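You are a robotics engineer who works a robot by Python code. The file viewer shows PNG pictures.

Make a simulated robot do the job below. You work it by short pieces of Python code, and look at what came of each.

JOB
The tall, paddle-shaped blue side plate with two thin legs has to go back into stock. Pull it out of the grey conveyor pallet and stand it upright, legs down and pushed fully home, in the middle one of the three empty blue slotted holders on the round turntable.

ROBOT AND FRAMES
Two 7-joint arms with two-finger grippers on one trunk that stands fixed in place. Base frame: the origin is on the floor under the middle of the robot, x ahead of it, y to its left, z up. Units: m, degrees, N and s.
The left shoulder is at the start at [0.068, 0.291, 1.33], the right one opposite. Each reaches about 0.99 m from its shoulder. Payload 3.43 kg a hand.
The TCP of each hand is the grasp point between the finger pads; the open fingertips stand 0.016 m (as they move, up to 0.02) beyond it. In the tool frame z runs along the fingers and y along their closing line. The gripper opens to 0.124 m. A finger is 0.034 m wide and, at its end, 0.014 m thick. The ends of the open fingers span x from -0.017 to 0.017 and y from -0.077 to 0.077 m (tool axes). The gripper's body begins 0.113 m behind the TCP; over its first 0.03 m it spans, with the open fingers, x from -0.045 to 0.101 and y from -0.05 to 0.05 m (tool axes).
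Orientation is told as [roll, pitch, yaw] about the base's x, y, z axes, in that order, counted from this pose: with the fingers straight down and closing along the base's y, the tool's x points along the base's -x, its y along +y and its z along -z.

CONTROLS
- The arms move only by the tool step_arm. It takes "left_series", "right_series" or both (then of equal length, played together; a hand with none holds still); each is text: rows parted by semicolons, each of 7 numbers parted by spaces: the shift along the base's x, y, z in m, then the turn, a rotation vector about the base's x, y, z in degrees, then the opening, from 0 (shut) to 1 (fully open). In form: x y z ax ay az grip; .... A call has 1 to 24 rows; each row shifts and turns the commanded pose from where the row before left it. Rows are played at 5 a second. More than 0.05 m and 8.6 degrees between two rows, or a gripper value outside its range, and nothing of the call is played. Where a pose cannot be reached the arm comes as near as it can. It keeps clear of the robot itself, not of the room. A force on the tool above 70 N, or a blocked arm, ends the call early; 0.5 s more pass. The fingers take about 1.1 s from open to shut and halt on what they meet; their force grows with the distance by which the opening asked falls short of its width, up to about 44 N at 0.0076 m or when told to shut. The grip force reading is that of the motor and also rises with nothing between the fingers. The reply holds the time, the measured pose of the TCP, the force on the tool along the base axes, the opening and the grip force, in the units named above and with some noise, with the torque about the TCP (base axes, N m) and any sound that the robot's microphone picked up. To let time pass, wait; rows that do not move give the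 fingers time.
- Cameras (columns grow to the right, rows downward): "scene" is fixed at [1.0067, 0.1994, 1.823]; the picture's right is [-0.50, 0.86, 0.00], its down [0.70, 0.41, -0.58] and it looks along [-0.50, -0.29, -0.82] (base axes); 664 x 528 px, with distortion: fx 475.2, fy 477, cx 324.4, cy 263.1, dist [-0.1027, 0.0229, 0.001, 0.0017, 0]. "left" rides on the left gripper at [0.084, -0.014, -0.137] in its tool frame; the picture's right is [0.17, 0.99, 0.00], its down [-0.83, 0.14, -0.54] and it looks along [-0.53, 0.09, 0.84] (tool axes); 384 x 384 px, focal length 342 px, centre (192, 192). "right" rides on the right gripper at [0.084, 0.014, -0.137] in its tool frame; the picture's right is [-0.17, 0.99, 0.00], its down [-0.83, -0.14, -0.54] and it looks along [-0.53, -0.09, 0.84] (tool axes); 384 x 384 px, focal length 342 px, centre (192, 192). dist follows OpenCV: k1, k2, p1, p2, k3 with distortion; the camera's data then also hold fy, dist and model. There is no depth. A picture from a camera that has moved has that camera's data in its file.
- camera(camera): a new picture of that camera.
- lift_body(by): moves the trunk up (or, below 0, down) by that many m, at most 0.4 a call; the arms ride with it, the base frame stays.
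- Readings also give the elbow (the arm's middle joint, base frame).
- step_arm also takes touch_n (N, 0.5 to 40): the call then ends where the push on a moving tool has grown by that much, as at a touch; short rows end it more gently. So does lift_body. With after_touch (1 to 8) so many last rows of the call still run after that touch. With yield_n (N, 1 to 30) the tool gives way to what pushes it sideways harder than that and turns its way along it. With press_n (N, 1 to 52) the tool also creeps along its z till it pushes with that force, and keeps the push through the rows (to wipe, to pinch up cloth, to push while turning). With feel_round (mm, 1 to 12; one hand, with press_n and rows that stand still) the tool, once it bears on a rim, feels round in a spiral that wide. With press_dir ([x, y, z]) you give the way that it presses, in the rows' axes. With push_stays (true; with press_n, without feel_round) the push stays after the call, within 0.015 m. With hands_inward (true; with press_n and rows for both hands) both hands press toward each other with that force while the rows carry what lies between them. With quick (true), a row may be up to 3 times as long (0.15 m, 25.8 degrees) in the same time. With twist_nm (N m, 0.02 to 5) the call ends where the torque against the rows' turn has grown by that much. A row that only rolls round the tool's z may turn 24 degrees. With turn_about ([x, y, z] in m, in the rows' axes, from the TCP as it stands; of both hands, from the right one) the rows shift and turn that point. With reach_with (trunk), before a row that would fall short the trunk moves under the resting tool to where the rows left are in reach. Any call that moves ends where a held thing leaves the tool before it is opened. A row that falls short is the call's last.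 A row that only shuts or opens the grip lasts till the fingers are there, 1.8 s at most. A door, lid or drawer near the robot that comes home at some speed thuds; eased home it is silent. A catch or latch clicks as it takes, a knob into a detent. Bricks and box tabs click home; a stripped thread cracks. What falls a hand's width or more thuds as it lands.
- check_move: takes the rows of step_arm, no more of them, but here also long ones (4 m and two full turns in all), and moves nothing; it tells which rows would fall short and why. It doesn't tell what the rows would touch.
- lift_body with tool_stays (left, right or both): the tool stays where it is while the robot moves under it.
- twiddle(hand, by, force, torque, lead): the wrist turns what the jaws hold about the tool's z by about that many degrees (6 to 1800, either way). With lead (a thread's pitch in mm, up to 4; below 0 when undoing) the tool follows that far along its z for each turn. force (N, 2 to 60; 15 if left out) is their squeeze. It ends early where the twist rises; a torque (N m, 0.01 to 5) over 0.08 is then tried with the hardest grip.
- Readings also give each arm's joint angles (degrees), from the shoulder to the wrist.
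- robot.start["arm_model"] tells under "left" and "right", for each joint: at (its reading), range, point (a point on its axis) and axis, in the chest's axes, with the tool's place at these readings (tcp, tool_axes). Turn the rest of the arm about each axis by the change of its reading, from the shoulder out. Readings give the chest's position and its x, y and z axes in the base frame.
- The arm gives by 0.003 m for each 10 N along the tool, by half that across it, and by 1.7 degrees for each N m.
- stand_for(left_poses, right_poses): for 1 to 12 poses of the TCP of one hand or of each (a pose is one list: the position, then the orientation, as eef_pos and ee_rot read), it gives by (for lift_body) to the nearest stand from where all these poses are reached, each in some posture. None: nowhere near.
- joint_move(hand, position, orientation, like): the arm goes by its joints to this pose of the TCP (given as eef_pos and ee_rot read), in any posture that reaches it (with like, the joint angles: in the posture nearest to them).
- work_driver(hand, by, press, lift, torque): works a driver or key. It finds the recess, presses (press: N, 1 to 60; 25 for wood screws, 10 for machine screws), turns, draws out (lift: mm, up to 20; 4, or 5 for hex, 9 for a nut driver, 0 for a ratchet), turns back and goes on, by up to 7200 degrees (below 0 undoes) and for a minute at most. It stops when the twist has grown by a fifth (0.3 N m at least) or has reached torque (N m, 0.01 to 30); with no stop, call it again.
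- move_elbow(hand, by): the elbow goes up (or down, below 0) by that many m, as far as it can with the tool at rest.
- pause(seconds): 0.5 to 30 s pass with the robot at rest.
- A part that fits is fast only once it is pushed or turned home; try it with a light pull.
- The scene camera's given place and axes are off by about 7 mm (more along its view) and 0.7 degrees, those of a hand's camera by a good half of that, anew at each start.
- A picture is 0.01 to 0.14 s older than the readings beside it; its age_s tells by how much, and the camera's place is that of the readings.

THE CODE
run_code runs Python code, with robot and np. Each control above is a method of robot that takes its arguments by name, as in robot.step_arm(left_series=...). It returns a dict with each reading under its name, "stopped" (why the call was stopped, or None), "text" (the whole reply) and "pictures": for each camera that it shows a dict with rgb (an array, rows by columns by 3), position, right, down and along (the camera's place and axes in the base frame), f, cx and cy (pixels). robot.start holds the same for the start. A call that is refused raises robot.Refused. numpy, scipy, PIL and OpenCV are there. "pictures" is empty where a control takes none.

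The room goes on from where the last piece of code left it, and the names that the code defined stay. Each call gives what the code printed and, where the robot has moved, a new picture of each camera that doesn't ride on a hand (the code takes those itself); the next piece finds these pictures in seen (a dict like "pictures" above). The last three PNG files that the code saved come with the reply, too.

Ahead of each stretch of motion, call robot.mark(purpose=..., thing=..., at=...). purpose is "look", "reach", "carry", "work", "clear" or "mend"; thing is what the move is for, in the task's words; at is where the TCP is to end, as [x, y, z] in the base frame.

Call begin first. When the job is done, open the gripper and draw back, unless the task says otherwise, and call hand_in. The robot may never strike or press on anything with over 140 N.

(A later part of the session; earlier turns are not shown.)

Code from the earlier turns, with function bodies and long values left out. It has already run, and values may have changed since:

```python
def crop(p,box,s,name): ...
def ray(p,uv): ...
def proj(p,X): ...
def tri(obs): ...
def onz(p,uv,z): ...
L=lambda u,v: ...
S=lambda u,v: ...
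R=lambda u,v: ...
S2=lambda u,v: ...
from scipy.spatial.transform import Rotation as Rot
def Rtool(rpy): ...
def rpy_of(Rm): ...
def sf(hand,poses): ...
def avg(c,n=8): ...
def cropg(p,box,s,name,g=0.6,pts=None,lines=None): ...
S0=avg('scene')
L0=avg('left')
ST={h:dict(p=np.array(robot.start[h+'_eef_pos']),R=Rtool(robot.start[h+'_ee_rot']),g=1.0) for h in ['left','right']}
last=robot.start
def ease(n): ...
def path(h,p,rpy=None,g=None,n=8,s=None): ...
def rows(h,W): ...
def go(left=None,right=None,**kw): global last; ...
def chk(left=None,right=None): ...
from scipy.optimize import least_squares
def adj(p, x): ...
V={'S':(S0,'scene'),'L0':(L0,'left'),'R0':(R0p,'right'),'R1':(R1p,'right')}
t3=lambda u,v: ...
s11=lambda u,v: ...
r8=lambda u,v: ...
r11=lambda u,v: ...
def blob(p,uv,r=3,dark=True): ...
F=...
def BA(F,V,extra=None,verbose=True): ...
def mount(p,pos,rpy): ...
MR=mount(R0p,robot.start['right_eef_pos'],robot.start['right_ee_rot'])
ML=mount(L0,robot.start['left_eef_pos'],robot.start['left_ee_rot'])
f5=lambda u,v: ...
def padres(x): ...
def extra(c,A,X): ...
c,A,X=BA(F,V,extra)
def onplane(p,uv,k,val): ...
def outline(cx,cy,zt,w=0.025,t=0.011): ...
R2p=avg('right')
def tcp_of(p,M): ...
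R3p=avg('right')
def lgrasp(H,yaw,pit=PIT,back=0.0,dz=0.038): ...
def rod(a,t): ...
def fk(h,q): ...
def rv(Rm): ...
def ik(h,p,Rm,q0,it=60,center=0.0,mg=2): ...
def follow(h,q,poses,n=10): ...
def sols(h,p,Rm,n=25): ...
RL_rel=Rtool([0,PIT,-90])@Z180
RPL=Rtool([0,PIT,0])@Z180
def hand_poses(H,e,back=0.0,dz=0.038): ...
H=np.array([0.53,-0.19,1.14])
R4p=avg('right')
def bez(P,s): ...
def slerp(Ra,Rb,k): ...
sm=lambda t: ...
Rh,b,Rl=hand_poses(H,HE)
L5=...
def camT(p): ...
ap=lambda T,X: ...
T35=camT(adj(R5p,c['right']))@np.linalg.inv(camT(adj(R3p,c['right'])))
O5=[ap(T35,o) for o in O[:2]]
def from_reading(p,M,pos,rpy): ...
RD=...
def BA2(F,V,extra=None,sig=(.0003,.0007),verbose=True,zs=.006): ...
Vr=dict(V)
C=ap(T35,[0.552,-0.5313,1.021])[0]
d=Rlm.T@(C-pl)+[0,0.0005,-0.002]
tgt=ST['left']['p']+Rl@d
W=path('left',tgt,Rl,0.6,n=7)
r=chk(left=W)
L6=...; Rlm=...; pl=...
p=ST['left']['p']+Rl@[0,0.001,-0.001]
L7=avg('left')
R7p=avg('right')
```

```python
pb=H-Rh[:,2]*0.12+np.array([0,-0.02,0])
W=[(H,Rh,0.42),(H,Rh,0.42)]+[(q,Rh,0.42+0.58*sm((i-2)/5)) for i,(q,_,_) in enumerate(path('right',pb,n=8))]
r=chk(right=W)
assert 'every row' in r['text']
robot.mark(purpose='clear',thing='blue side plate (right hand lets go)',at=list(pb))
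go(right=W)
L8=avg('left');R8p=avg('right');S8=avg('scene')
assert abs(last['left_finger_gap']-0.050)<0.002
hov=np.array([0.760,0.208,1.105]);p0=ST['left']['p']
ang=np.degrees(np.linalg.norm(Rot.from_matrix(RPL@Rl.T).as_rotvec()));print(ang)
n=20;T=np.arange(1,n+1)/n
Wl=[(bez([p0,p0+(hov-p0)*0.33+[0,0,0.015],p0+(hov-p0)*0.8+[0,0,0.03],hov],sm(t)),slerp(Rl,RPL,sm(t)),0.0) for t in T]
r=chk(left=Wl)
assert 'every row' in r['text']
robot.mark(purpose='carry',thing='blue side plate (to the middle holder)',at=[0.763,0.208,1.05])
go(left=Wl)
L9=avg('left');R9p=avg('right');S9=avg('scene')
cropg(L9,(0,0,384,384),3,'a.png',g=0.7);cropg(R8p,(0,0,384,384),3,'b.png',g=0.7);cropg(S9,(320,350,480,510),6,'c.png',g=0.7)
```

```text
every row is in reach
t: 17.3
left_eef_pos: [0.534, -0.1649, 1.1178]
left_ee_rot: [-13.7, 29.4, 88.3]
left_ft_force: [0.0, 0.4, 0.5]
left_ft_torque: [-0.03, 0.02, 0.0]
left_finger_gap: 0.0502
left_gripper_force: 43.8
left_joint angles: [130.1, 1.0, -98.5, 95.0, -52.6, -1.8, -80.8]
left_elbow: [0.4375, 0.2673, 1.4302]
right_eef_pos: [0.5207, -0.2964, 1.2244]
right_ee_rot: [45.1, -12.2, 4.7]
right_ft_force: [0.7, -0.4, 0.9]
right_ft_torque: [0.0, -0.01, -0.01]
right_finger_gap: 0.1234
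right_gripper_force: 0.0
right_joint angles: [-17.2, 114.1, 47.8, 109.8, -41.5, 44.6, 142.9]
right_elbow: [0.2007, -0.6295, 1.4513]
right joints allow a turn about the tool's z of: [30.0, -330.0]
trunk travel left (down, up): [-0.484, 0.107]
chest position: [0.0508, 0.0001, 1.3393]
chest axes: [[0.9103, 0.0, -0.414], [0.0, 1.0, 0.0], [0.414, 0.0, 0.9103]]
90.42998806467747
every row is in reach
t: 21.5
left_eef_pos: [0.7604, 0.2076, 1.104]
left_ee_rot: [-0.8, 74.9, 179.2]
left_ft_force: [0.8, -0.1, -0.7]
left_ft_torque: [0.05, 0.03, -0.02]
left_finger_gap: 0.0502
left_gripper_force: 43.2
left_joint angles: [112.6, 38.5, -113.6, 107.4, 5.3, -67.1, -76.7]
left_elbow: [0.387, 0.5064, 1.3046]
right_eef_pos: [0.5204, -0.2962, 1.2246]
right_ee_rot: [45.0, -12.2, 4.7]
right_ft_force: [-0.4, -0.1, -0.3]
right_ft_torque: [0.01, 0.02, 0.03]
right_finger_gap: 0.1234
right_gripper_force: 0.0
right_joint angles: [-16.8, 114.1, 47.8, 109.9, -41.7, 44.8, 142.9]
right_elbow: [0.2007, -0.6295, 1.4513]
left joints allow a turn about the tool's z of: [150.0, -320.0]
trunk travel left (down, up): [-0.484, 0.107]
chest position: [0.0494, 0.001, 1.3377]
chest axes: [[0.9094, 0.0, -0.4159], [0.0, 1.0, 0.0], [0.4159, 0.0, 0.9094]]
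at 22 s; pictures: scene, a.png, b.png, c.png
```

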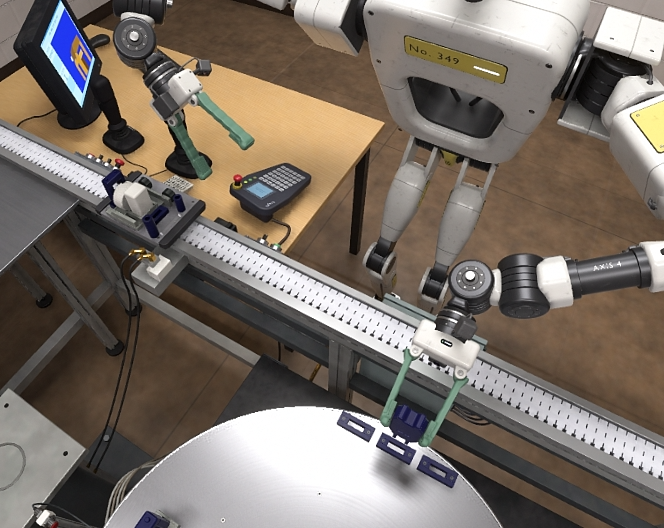

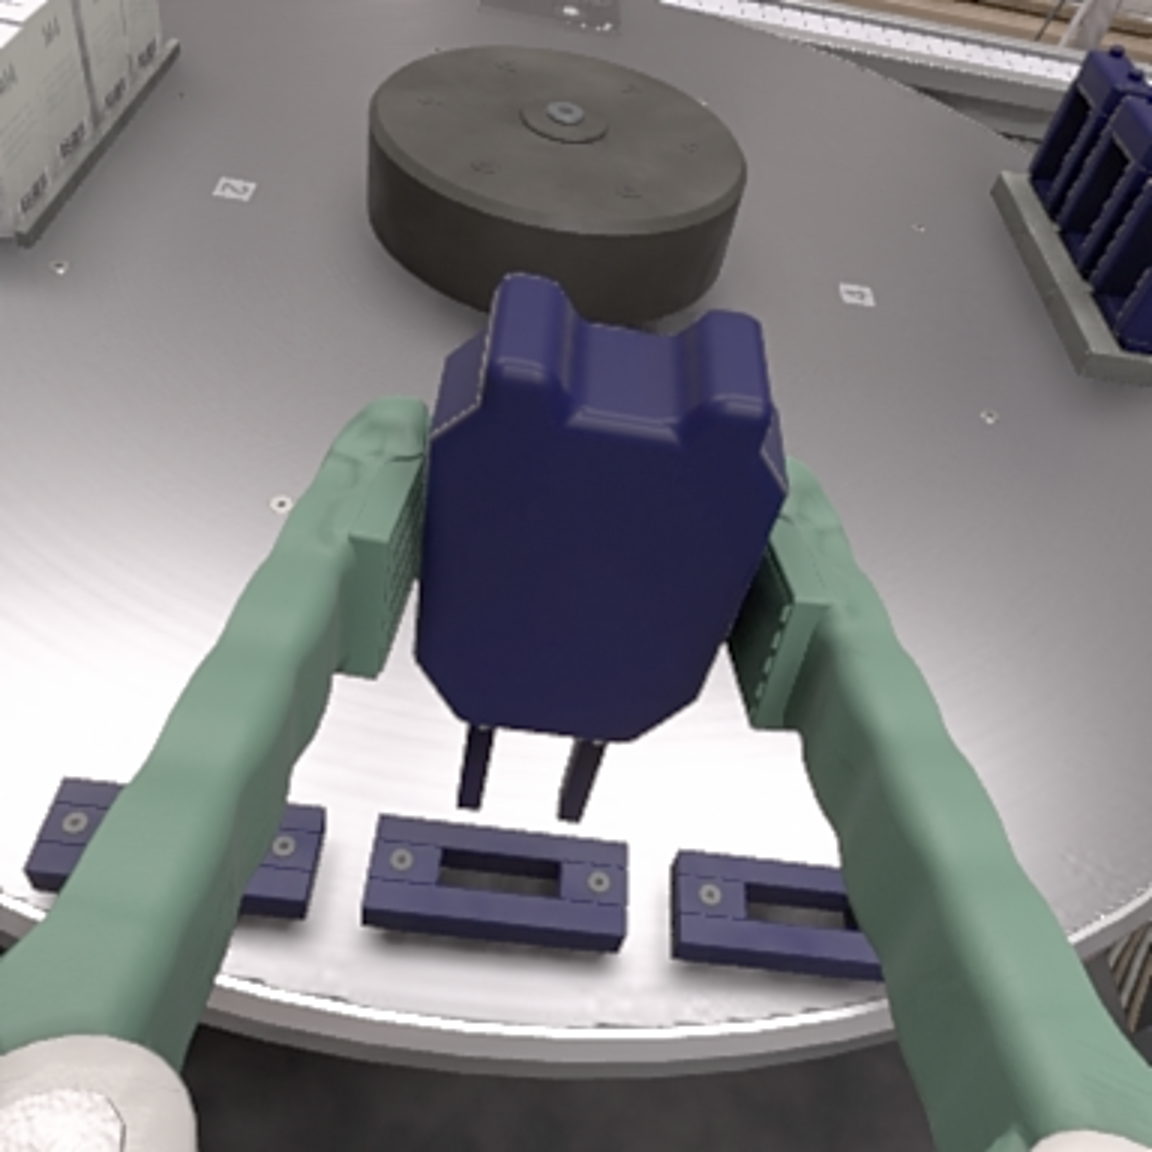

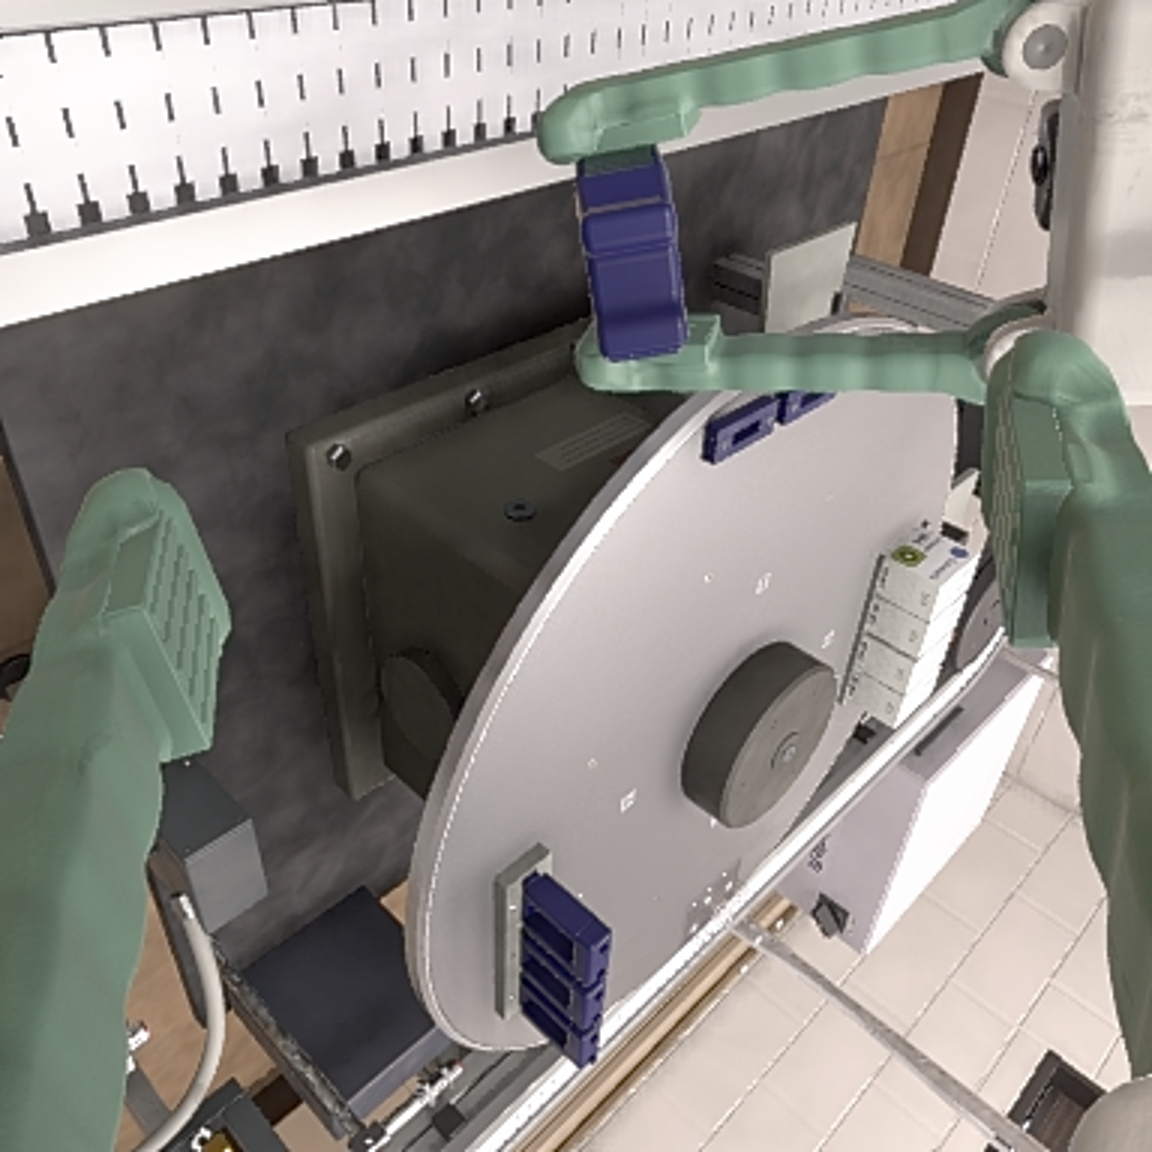

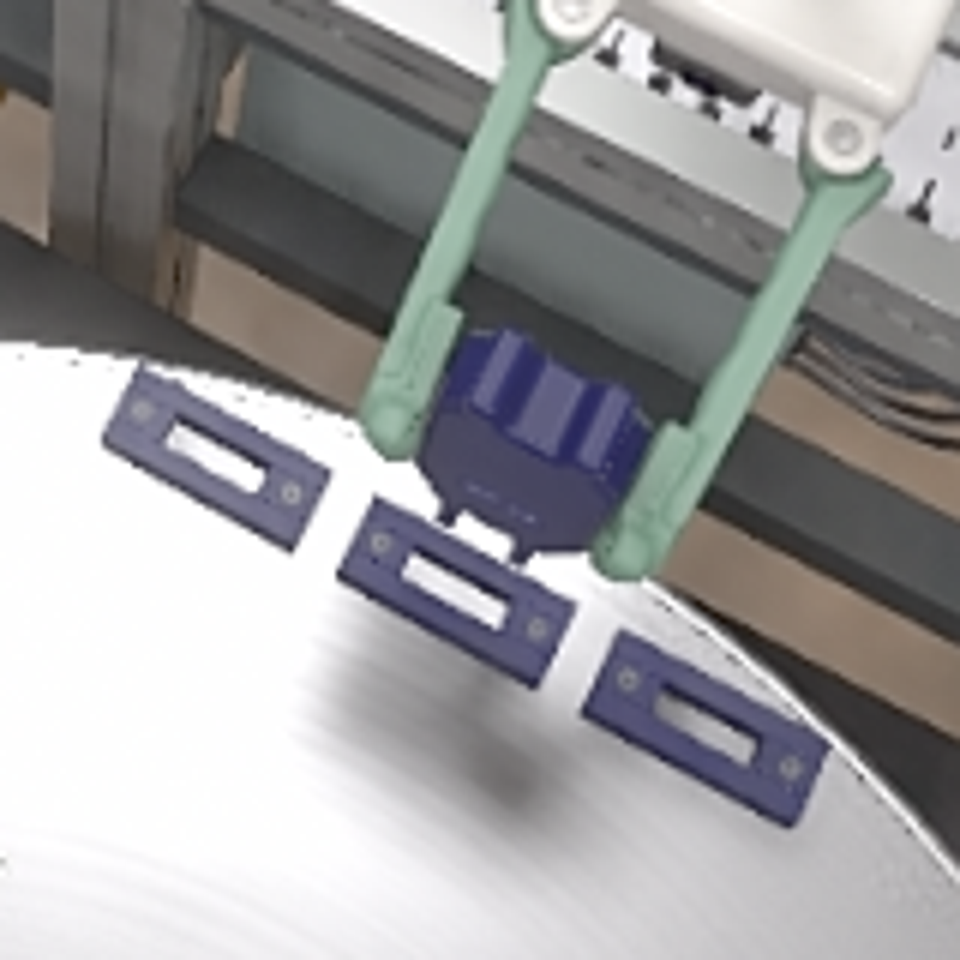

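```python
L9=avg('left',16);S9=avg('scene',16)
cropg(L9,(115,230,215,325),11,'a.png',g=0.6);cropg(S9,(372,420,422,470),20,'b.png',g=0.6);cropg(L0,(225,245,275,280),20,'c.png',g=0.6)
pl,Rlm=tcp_of(L9,ML);print(pl,Rot.from_matrix(Rlm@RPL.T).as_rotvec(degrees=True))
```

```text
[0.7569 0.2073 1.1015] [ 0.1884 -0.0253  0.0086]
at 22 s; pictures: a.png, b.png, c.png
```

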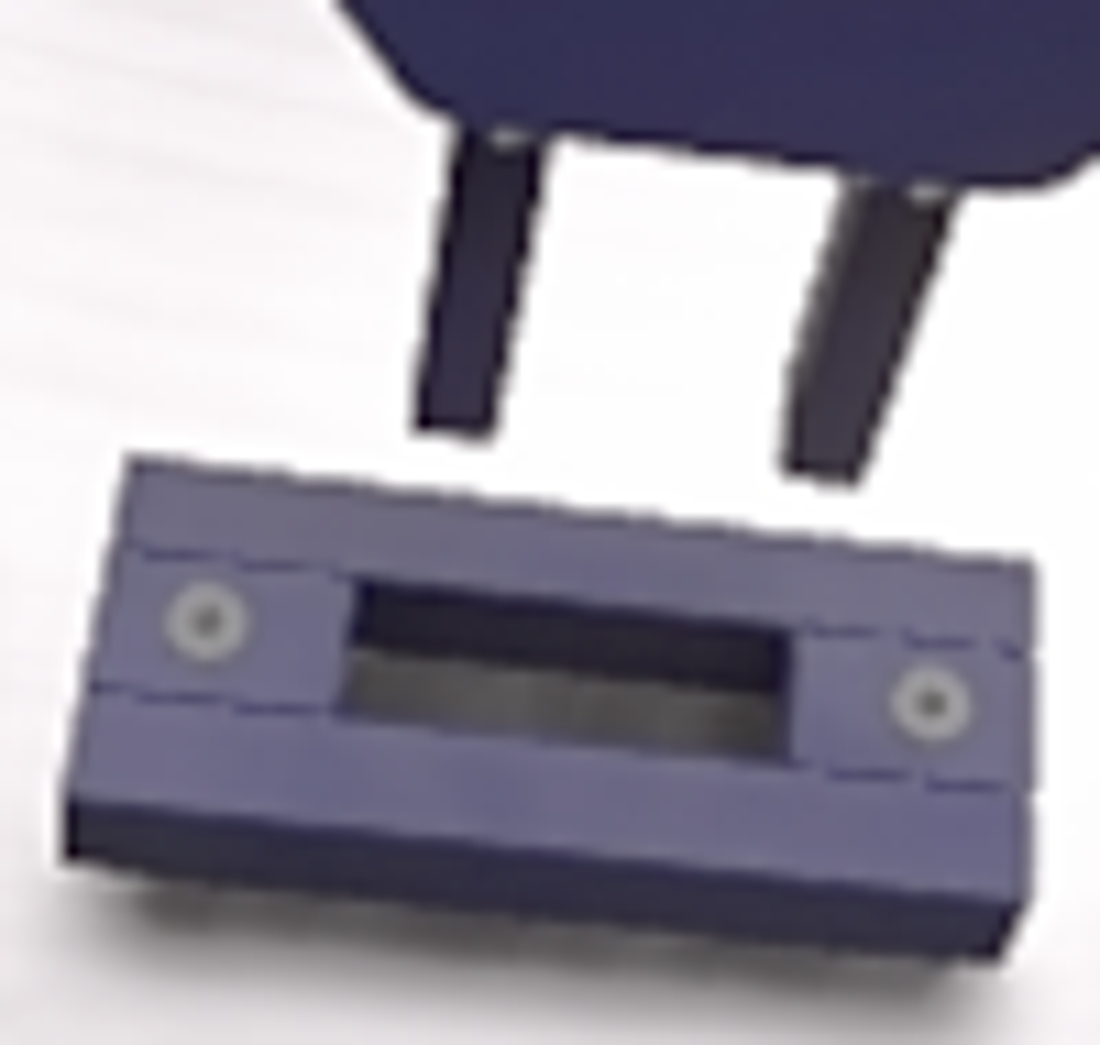

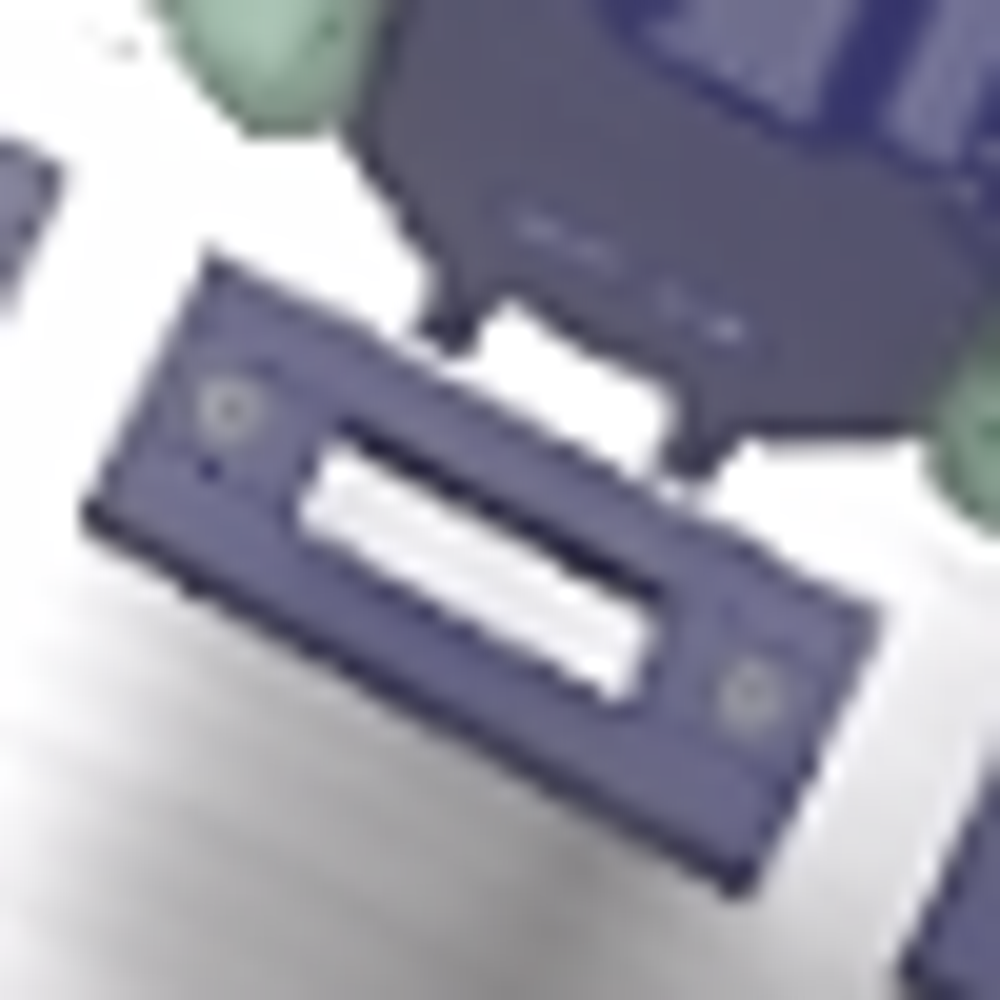

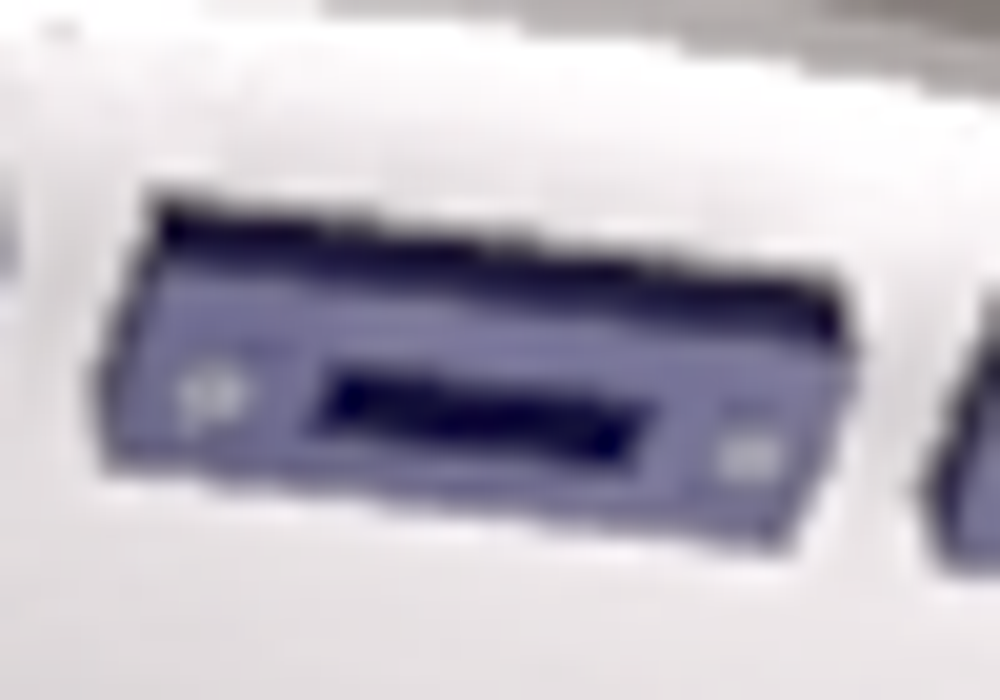

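```python
l11=lambda u,v:(115+u/11,230+v/11); s20=lambda u,v:(372+u/20,420+v/20); l20=lambda u,v:(225+u/20,245+v/20)
V.update({'L9':(L9,'left'),'R8':(R8p,'right'),'L5':(L5,'left'),'L6':(L6,'left')})
F['hs3'].update({'L9':l11(207,622),'S':s20(750,692),'L0':l20(750,455)});F['hs2'].update({'L9':l11(931,703),'S':s20(229,406),'L0':l20(213,392)})
F['hs1']['L9']=t3(710,894);F['hs4']['L9']=t3(284,846);F['hs5']['L9']=t3(75,822)
F['t1']={'L9':t3(989,416),'L0':blob(L0,(131.5,332.5),3,False),'R8':blob(R8p,t3(592,763),3,False),'S':blob(S0,(223,520.5),3,False)}
F['t2']={'L9':t3(281,504),'L0':blob(L0,(272,311.5),3,False)}
F['t3']={'L9':t3(60,267),'L0':blob(L0,(306,350),3,False)}
F['t4']={'L9':t3(919,228),'L0':blob(L0,(127,374),3,False)}
F['lab2']={'L9':t3(235,189),'L0':blob(L0,(275,369),6,False),'R8':blob(R8p,t3(828,639),5,False)}
F['lab4']={'L9':t3(857,295),'L0':blob(L0,(150,357),6,False),'R8':blob(R8p,t3(628,801),6,False)}
F['hub']={'L9':t3(565,111),'R8':t3(789,751)}
F['bolt'].update({'L5':blob(L5,t3(354,281),4,False),'L6':blob(L6,t3(343,302),4,False)}) if False else None
l14=lambda u,v:(145+u/14,150+v/14); s14=lambda u,v:(250+u/14,195+v/14)
Vx={k:v for k,v in V.items() if k not in('L5','L6')}
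c2,A,X=BA2(F,Vx,extra,sig=(.0008,.0012))
zt=(X['hs2'][2]+X['hs3'][2])/2-0.0003
sl=np.array([onz(A['L9'],l11(*uv),zt) for uv in [(353,578),(795,628),(794,767),(334,715)]]);print('slot',sl,sl.mean(0))
ho=np.array([onz(A['L9'],l11(*uv),zt) for uv in [(126,454),(1036,559),(1027,905),(62,793)]]);print('holder',ho,ho.mean(0))
print('holder bottom',onplane(A['L9'],l11(60,862),0,ho[3,0]),onplane(A['L9'],l11(1003,965),0,ho[2,0]),'slot bottom',onplane(A['L9'],l11(560,668),0,sl[:2,0].mean()))
# leg tips: left camera sees near bottom edge, scene sees far bottom edge
for a_,b_ in [((452,438),(678,487)),((820,481),(435,348))]:
    for th in [0.0,0.006,0.008]:
        q=dict(A['S']);q['position']=q['position']-[th,0,0]
        print(th,tri([(A['L9'],l11(*a_)),(q,s20(*b_))]))
T79=camT(A['L9'])@np.linalg.inv(camT(adj(L7,c2['left'])))
T37=camT(adj(R7p,c2['right']))@np.linalg.inv(camT(adj(R3p,c['right'])))
TT=T79@T37
print('chain',ap(TT,[[0.552,-0.5313,0.942],[0.552,-0.5313,1.064]]),TT[:3,:3])
```

```text
cost 32.94479074440461
scene [ 4.1873 -5.3238 -3.9516] [-0.2794  0.2214  0.2357] sd [2.2257 3.1682 2.2311] [0.1745 0.1458 0.089 ]
left [-0.8699  0.1086 -6.293 ] [ 0.1592  0.1299 -0.0716] sd [0.241  0.7422 2.4992] [0.068  0.0728 0.0724]
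right [-1.2367  0.7023  8.2326] [ 0.0716  0.0519 -0.2782] sd [0.3379 0.7958 2.3118] [0.1123 0.1199 0.0637]
L0 [ 0.0555 -0.0316  0.4161] [ 0.0056  0.0149 -0.0169]
R0 [-0.2215  0.2515  0.0034] [ 0.0226  0.0017 -0.0118]
R1 [ 0.4663 -0.262  -0.6683] [-0.0125 -0.0362  0.0126]
R2 [-0.3742  0.5028  0.4588] [ 0.0054 -0.0444  0.0094]
R3 [-0.0145  0.1085 -0.3695] [-0.0665  0.0498  0.0013]
R4 [ 0.2285 -0.8486  0.2812] [ 0.0745  0.0405 -0.0227]
L9 [-0.0918 -0.1027  0.0322] [-0.0031 -0.0128  0.0047]
R8 [-0.183   0.3737 -0.1622] [-0.0285 -0.02   -0.0023]
tubeA [ 0.5012 -0.4976  0.9885] [1.5092 0.5356 2.3742] {'R0': [0.0, 0.3], 'R1': [0.2, -0.5], 'S': [0.0, 0.1], 'R2': [-0.1, -0.1], 'R3': [-0.1, 0.1], 'R4': [-0.0, 0.3]}
tubeB [ 0.596  -0.5034  1.0036] [1.5691 0.5968 2.2443] {'R0': [-0.0, 0.1], 'R1': [-0.0, -0.1], 'S': [0.0, 0.0]}
scrB [ 0.5987 -0.4881  0.946 ] [1.5959 0.6816 2.3554] {'R0': [0.1, -0.2], 'R1': [-0.0, 0.1], 'S': [-0.0, -0.1]}
scrA [ 0.4674 -0.4888  0.9443] [1.5721 0.7527 2.81  ] {'R0': [0.0, -0.0], 'S': [-0.1, -0.0]}
h1 [ 1.0931 -0.6678  0.7011] [2.5127 1.8829 2.8826] {'R0': [0.0, -0.0], 'R1': [0.0, -0.0], 'S': [0.0, 0.0], 'R2': [-0.0, 0.1], 'R3': [-0.0, -0.1], 'R4': [0.0, 0.0]}
h2 [ 1.0932 -0.4485  0.701 ] [2.3791 1.5515 2.8086] {'R0': [0.1, 0.0], 'R1': [-0.1, -0.1], 'S': [-0.1, -0.0], 'R2': [0.0, -0.1], 'R3': [0.1, 0.1], 'R4': [0.0, -0.1]}
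h3 [ 1.3002 -0.6673  0.7032] [5.9954 2.3558 4.5342] {'R0': [-0.0, -0.1], 'R1': [0.1, 0.1], 'R2': [-0.1, -0.0], 'R3': [0.1, 0.0], 'R4': [0.0, -0.0]}
h4 [ 1.3029 -0.4482  0.7016] [5.355  1.8658 4.2334] {'R0': [-0.0, 0.1], 'R1': [-0.1, -0.1], 'R2': [0.0, -0.1], 'R3': [0.0, 0.1], 'R4': [0.0, -0.0]}
bolt [ 1.3763 -0.3771  0.0418] [13.5308  3.189  18.3787] {'R0': [-0.0, -0.0], 'R1': [0.0, 0.0]}
hc [ 0.5236 -0.5185  0.9472] [1.5314 0.5921 2.6722] {'R0': [-0.2, -0.1], 'R1': [-0.1, 0.5], 'R2': [0.1, 0.1], 'R3': [0.1, -0.1], 'R4': [-0.0, -0.4]}
hs0 [0.7636 0.1046 0.9835] [1.567  0.714  1.9177] {'L0': [-0.0, 0.0], 'S': [0.0, 0.0]}
hs1 [0.7635 0.1546 0.9834] [1.5559 0.6944 1.8668] {'L0': [-0.1, -0.1], 'S': [0.2, 0.1], 'L9': [0.1, -0.0]}
hs2 [0.7632 0.1835 0.9835] [1.5659 0.7117 1.886 ] {'L0': [0.0, -0.1], 'S': [0.0, -0.0], 'L9': [0.0, -0.0]}
hs3 [0.7631 0.2333 0.9834] [1.5852 0.7791 1.9244] {'L0': [-0.0, 0.0], 'S': [-0.1, -0.0], 'L9': [-0.0, 0.0]}
hs4 [0.7632 0.2622 0.9833] [1.5949 0.8419 1.9435] {'L0': [-0.1, -0.0], 'S': [0.0, -0.0], 'L9': [-0.0, -0.0]}
hs5 [0.7631 0.312  0.9836] [1.6047 0.9804 1.9606] {'L0': [0.0, 0.0], 'S': [0.0, 0.0], 'L9': [0.0, 0.0]}
t1 [1.009  0.0136 0.9696] [1.664  0.8215 1.8561] {'L9': [0.0, 0.2], 'L0': [0.3, 0.2], 'R8': [-0.0, 0.2], 'S': [-0.1, -0.1]}
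t2 [0.8936 0.2943 0.9693] [2.9275 1.2098 2.9982] {'L9': [-0.0, 0.1], 'L0': [-0.1, 0.1]}
t3 [1.0359 0.4239 0.9507] [16.3639  8.6043 11.5221] {'L9': [-0.0, 0.1], 'L0': [-0.0, 0.1]}
t4 [1.1765 0.0129 0.968 ] [3.0452 1.1371 2.3123] {'L9': [0.0, 0.1], 'L0': [0.0, 0.2]}
lab2 [1.0915 0.3619 0.9704] [3.3428 1.3942 2.6192] {'L9': [0.0, -0.2], 'L0': [-0.1, -0.1], 'R8': [-0.1, -0.2]}
lab4 [1.0915 0.062  0.9705] [2.0929 0.8737 1.9957] {'L9': [0.0, -0.3], 'L0': [-0.0, -0.3], 'R8': [-0.1, -0.2]}
hub [1.102  0.2163 1.028 ] [2.6042 0.9181 2.1153] {'L9': [-0.0, 0.2], 'R8': [0.2, 0.3]}
slot [[0.7677 0.224  0.9832]
 [0.7678 0.1932 0.9832]
 [0.7576 0.1927 0.9832]
 [0.7576 0.2239 0.9832]] [0.7627 0.2084 0.9832]
holder [[0.775  0.2408 0.9832]
 [0.7752 0.1761 0.9832]
 [0.7498 0.1765 0.9832]
 [0.7502 0.2407 0.9832]] [0.7626 0.2085 0.9832]
holder bottom [0.7502 0.2408 0.9723] [0.7498 0.1762 0.9731] slot bottom [0.7677 0.2086 0.9733]
0.0 (array([0.7603, 0.2195, 1.0169]), [0.0004217940494401244, 0.0004217940494401497])
0.006 (array([0.7563, 0.2195, 1.0239]), [0.00028066954833625855, 0.0002806695483362222])
0.008 (array([0.755 , 0.2195, 1.0262]), [0.00023362804796825995, 0.00023362804796829087])
0.0 (array([0.76  , 0.1968, 1.0176]), [0.0004033186180846947, 0.00040331861808468343])
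0.006 (array([0.7561, 0.1973, 1.0244]), [1.993491450354317e-05, 1.993491450356991e-05])
0.008 (array([0.7548, 0.1974, 1.0267]), [0.000161019425366336, 0.00016101942536627704])
chain [[0.7605 0.2079 1.0219]
 [0.7603 0.2075 1.1439]] [[ 0.002  -1.     -0.0021]
 [ 1.      0.002  -0.0032]
 [ 0.0032 -0.0021  1.    ]]
at 22 s; pictures: none, as the robot has not moved
```

```python
go(left=path('left',ST['left']['p']+[0.003,0.0001,-0.036],n=6))
L10=avg('left',12);S10=avg('scene',12)
cropg(L10,(120,220,220,315),11,'a.png',g=0.6);cropg(S10,(372,420,422,470),20,'b.png',g=0.6)
pl,Rlm=tcp_of(L10,ML);print(pl,Rot.from_matrix(Rlm@RPL.T).as_rotvec(degrees=True))
```

```text
t: 23.1
left_eef_pos: [0.7627, 0.2083, 1.0673]
left_ee_rot: [-1.0, 74.9, 179.1]
left_ft_force: [0.3, -1.1, -0.6]
left_ft_torque: [0.02, 0.02, 0.0]
left_finger_gap: 0.0502
left_gripper_force: 43.5
left_joint angles: [112.5, 35.5, -121.2, 104.0, 14.5, -66.3, -78.5]
left_elbow: [0.3975, 0.49, 1.299]
right_eef_pos: [0.5203, -0.2962, 1.2247]
right_ee_rot: [45.0, -12.2, 4.7]
right_ft_force: [-0.3, -0.1, 0.1]
right_ft_torque: [0.0, -0.01, 0.0]
right_finger_gap: 0.1234
right_gripper_force: 0.0
right_joint angles: [-16.8, 114.1, 47.8, 109.9, -41.7, 44.8, 142.9]
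right_elbow: [0.2007, -0.6295, 1.4513]
left joints allow a turn about the tool's z of: [150.0, -340.0]
trunk travel left (down, up): [-0.484, 0.107]
chest position: [0.0494, 0.001, 1.3377]
chest axes: [[0.9094, 0.0, -0.4158], [0.0, 1.0, 0.0], [0.4158, 0.0, 0.9094]]
[0.7593 0.2088 1.0672] [0.3062 0.1017 0.009 ]
at 23 s; pictures: scene, a.png, b.png
```

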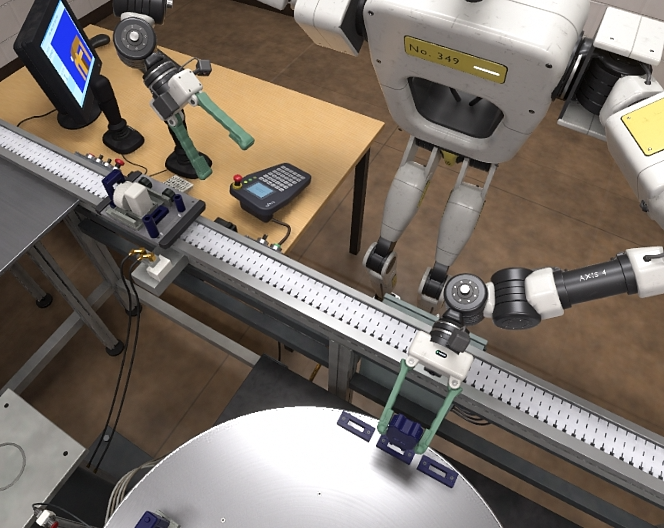

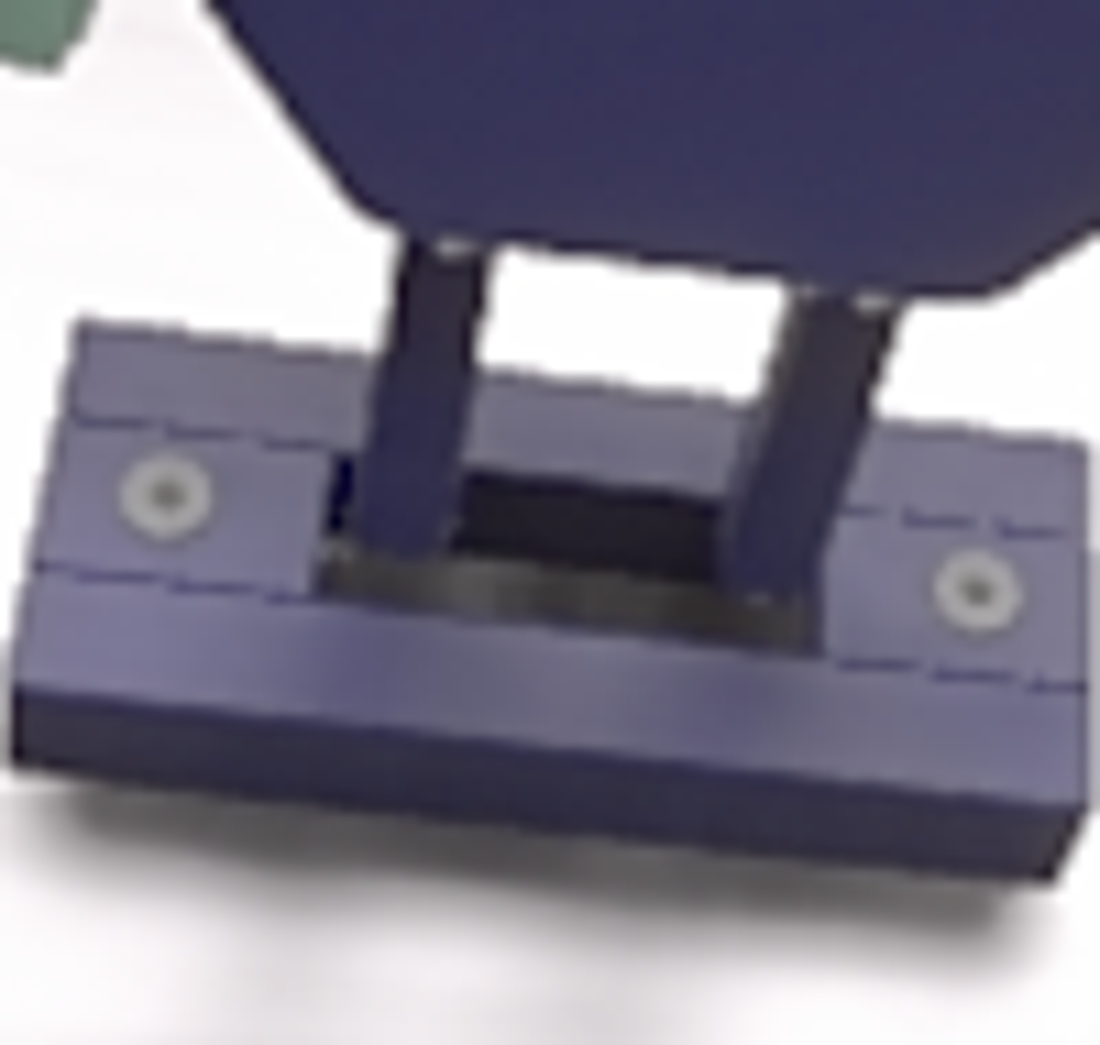

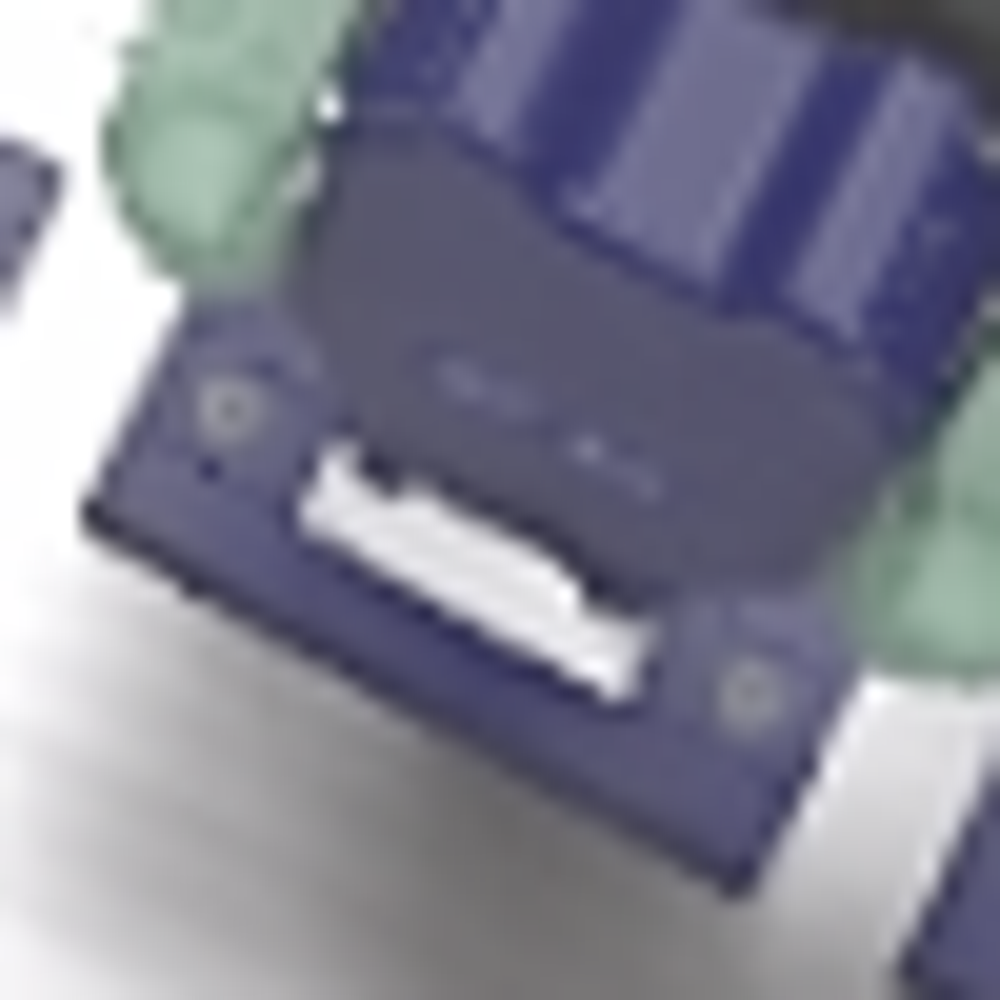

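```python
l11b=lambda u,v:(120+u/11,220+v/11)
def refine(p,obs,verbose=True):
    base=adj(p,c2['left'])
    def res(x):
        q=adj(base,x);return np.r_[np.concatenate([(proj(q,Xn)[0]-uv)/0.2 for Xn,uv in obs]),x/[.0015,.0015,.0015,.0015,.0015,.0015]]
    s=least_squares(res,np.zeros(6),x_scale=.001)
    if verbose:print('refine',s.cost,s.x*1000)
    return adj(base,s.x)
b10=adj(L10,c2['left'])
obs=[(X['hs3'],l11b(165,495)),(X['hs2'],l11b(978,591))]
for nme in ['hs1','hs4']:
    uv=proj(b10,X[nme])[0];print(nme,uv)
obs+=[(ho[0],l11b(77,317)),(ho[1],l11b(1088,440)),(ho[2],l11b(1087,808)),(ho[3],l11b(12,687))]
A10=refine(L10,obs)
for a_,b_ in [((452,438),(620,612)),((820,481),(373,492))]:
    for th in [0.006,0.008]:
        q=dict(A['S']);q['position']=q['position']-[th,0,0]
        Xn,e=tri([(A10,l11(*a_)),(q,s20(*b_))]);print(th,Xn+[th/2,0,0],e[0])
T910=camT(A10)@np.linalg.inv(camT(A['L9']))
tip9=np.array([0.7597,0.2083,1.024]);print(ap(T910,tip9),sl.mean(0))
print([onz(A10,l11(*uv),ap(T910,tip9)[0,2]) for uv in [(411,435),(859,488)]])
```

```text
hs1 [251.6719 279.2885]
hs4 [ 93.5876 260.8119]
refine 10.555065584321222 [ 1.0738  0.4945  0.3295 -0.5471  0.8708  0.9542]
0.006 [0.7611 0.22   0.9896] 0.0006420036599413635
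0.008 [0.7608 0.22   0.992 ] 0.0005950627479058625
0.006 [0.762  0.1975 0.9881] 0.00024185097132527623
0.008 [0.7617 0.1976 0.9904] 9.7974562955933e-05
[[0.7617 0.2084 0.9893]] [0.7627 0.2084 0.9832]
[array([0.7582, 0.2218, 0.9893]), array([0.7582, 0.195 , 0.9893])]
at 23 s; pictures: none, as the robot has not moved
```

```python
p0=ST['left']['p'].copy();z10=last['left_eef_pos'][2];P10=np.array(last['left_eef_pos'])
robot.mark(purpose='work',thing='blue side plate (push home in the middle holder)',at=list(p0+[0.001,0,-0.017]))
W=[(p0+[0.0011,0,-d],RPL,0.0) for d in [0.003,0.006,0.009,0.012,0.0145,0.0165,0.018,0.0195,0.021]]
r=go(left=W,touch_n=6)
L11=avg('left',12);S11=avg('scene',12)
cropg(L11,(120,215,220,310),11,'a.png',g=0.6);cropg(S11,(372,420,422,470),20,'b.png',g=0.6)
pl,Rlm=tcp_of(L11,ML);print(pl,Rot.from_matrix(Rlm@RPL.T).as_rotvec(degrees=True),np.array(last['left_eef_pos'])-P10)
```

```text
t: 25.1
left_eef_pos: [0.7647, 0.2081, 1.049]
left_ee_rot: [-0.7, 74.9, 179.3]
left_ft_force: [0.3, 0.0, 3.5]
left_ft_torque: [0.0, 0.05, 0.01]
left_finger_gap: 0.0502
left_gripper_force: 43.5
left_joint angles: [111.8, 33.7, -124.4, 101.8, 18.6, -65.8, -79.0]
left_elbow: [0.4041, 0.4831, 1.2959]
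right_eef_pos: [0.5187, -0.2964, 1.2244]
right_ee_rot: [45.0, -12.2, 4.7]
right_ft_force: [0.0, -1.0, -0.3]
right_ft_torque: [0.01, 0.01, -0.02]
right_finger_gap: 0.1234
right_gripper_force: 0.0
right_joint angles: [-16.9, 114.1, 47.8, 109.9, -41.7, 44.8, 142.9]
right_elbow: [0.2007, -0.6295, 1.4513]
left joints allow a turn about the tool's z of: [140.0, -350.0]
trunk travel left (down, up): [-0.484, 0.107]
chest position: [0.0507, -0.0001, 1.3388]
chest axes: [[0.9097, 0.0, -0.4153], [0.0, 1.0, 0.0], [0.4153, 0.0, 0.9097]]
[0.7604 0.2068 1.0478] [ 0.1908  0.0427 -0.0607] [ 0.002  -0.0002 -0.0183]
at 25 s; pictures: scene, a.png, b.png
```

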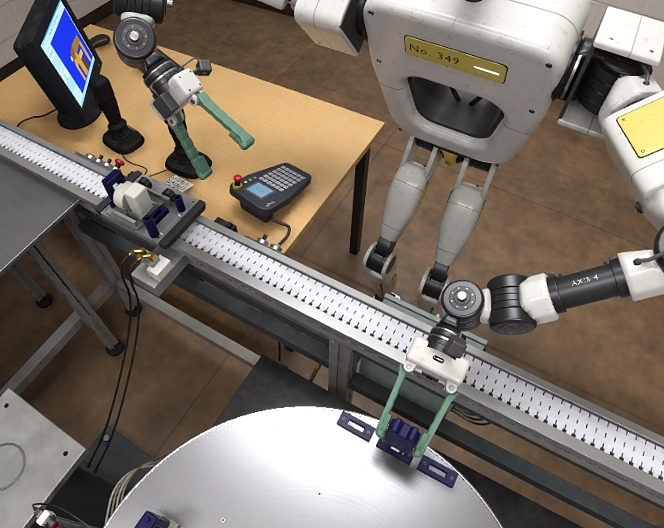

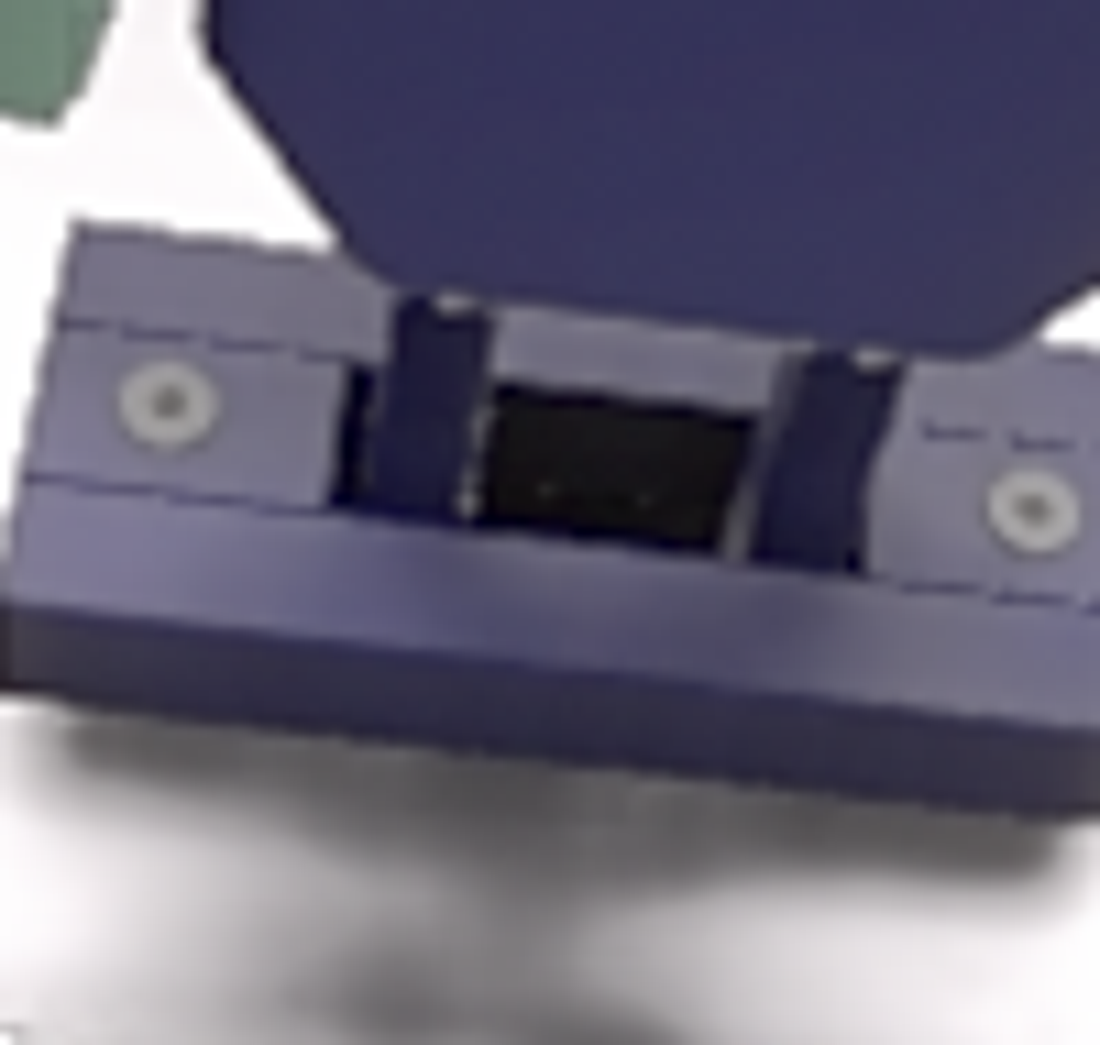

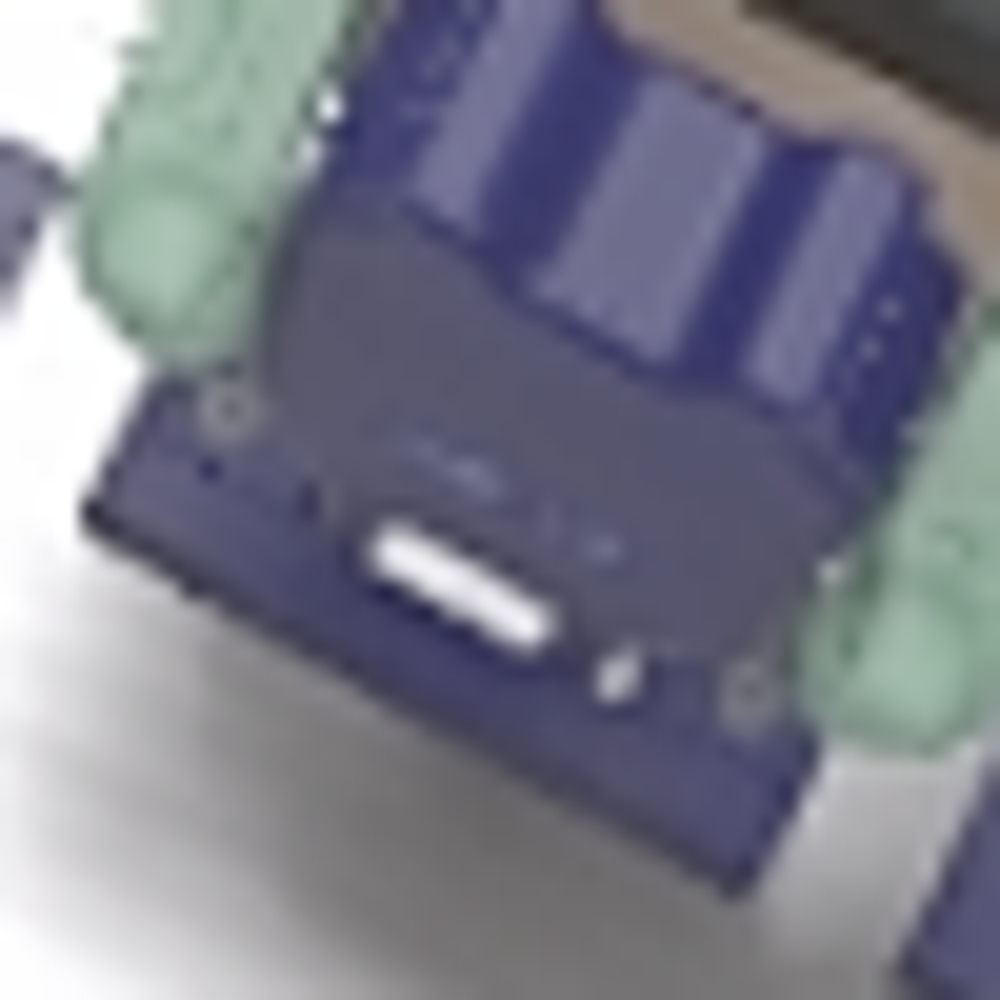

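```python
l11c=lambda u,v:(120+u/11,215+v/11)
A11=refine(L11,[(X['hs3'],l11c(168,404)),(X['hs2'],l11c(1032,510))])
print('tip',ap(camT(A11)@np.linalg.inv(camT(A['L9'])),tip9))
p1=ST['left']['p'].copy();P11=np.array(last['left_eef_pos'])
r=go(left=[(p1,RPL,0.0)]*5,press_n=18,press_dir=[0,0,-1])
L12=avg('left',12);S12=avg('scene',12)
cropg(L12,(120,215,220,310),11,'a.png',g=0.6);cropg(S12,(372,420,422,470),20,'b.png',g=0.6)
pl,Rlm=tcp_of(L12,ML);print(pl,Rot.from_matrix(Rlm@RPL.T).as_rotvec(degrees=True),np.array(last['left_eef_pos'])-P11)
```

```text
refine 0.44478633632968834 [-0.309  -0.0383  0.3713  0.0826 -0.1598 -0.4904]
tip [[0.7634 0.2079 0.9701]]
t: 26.3
left_eef_pos: [0.7643, 0.2082, 1.0489]
left_ee_rot: [-0.3, 75.3, -180.0]
left_ft_force: [-1.9, 1.1, 17.0]
left_mean force: [-0.99, 1.46, 14.8]
left_ft_torque: [0.08, 0.1, -0.03]
left_finger_gap: 0.0502
left_gripper_force: 43.2
left_joint angles: [111.8, 33.3, -125.2, 101.5, 20.0, -66.0, -79.2]
left_elbow: [0.4023, 0.4787, 1.2959]
right_eef_pos: [0.5182, -0.2971, 1.2252]
right_ee_rot: [45.0, -12.2, 4.8]
right_ft_force: [-0.2, -0.5, 0.5]
right_mean force: [0.1, 0.08, 0.05]
right_ft_torque: [0.0, -0.01, 0.01]
right_finger_gap: 0.1234
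right_gripper_force: 0.0
right_joint angles: [-16.9, 114.1, 47.8, 109.9, -41.7, 44.7, 142.9]
right_elbow: [0.2006, -0.6295, 1.4488]
left joints allow a turn about the tool's z of: [140.0, -350.0]
trunk travel left (down, up): [-0.484, 0.107]
chest position: [0.0478, 0.0005, 1.338]
chest axes: [[0.9102, 0.0001, -0.4142], [0.0, 1.0, 0.0002], [0.4142, -0.0002, 0.9102]]
[0.7595 0.2075 1.048 ] [ 0.1089 -0.473   0.1895] [-0.0004  0.0001 -0.0001]
at 26 s; pictures: scene, a.png, b.png
```

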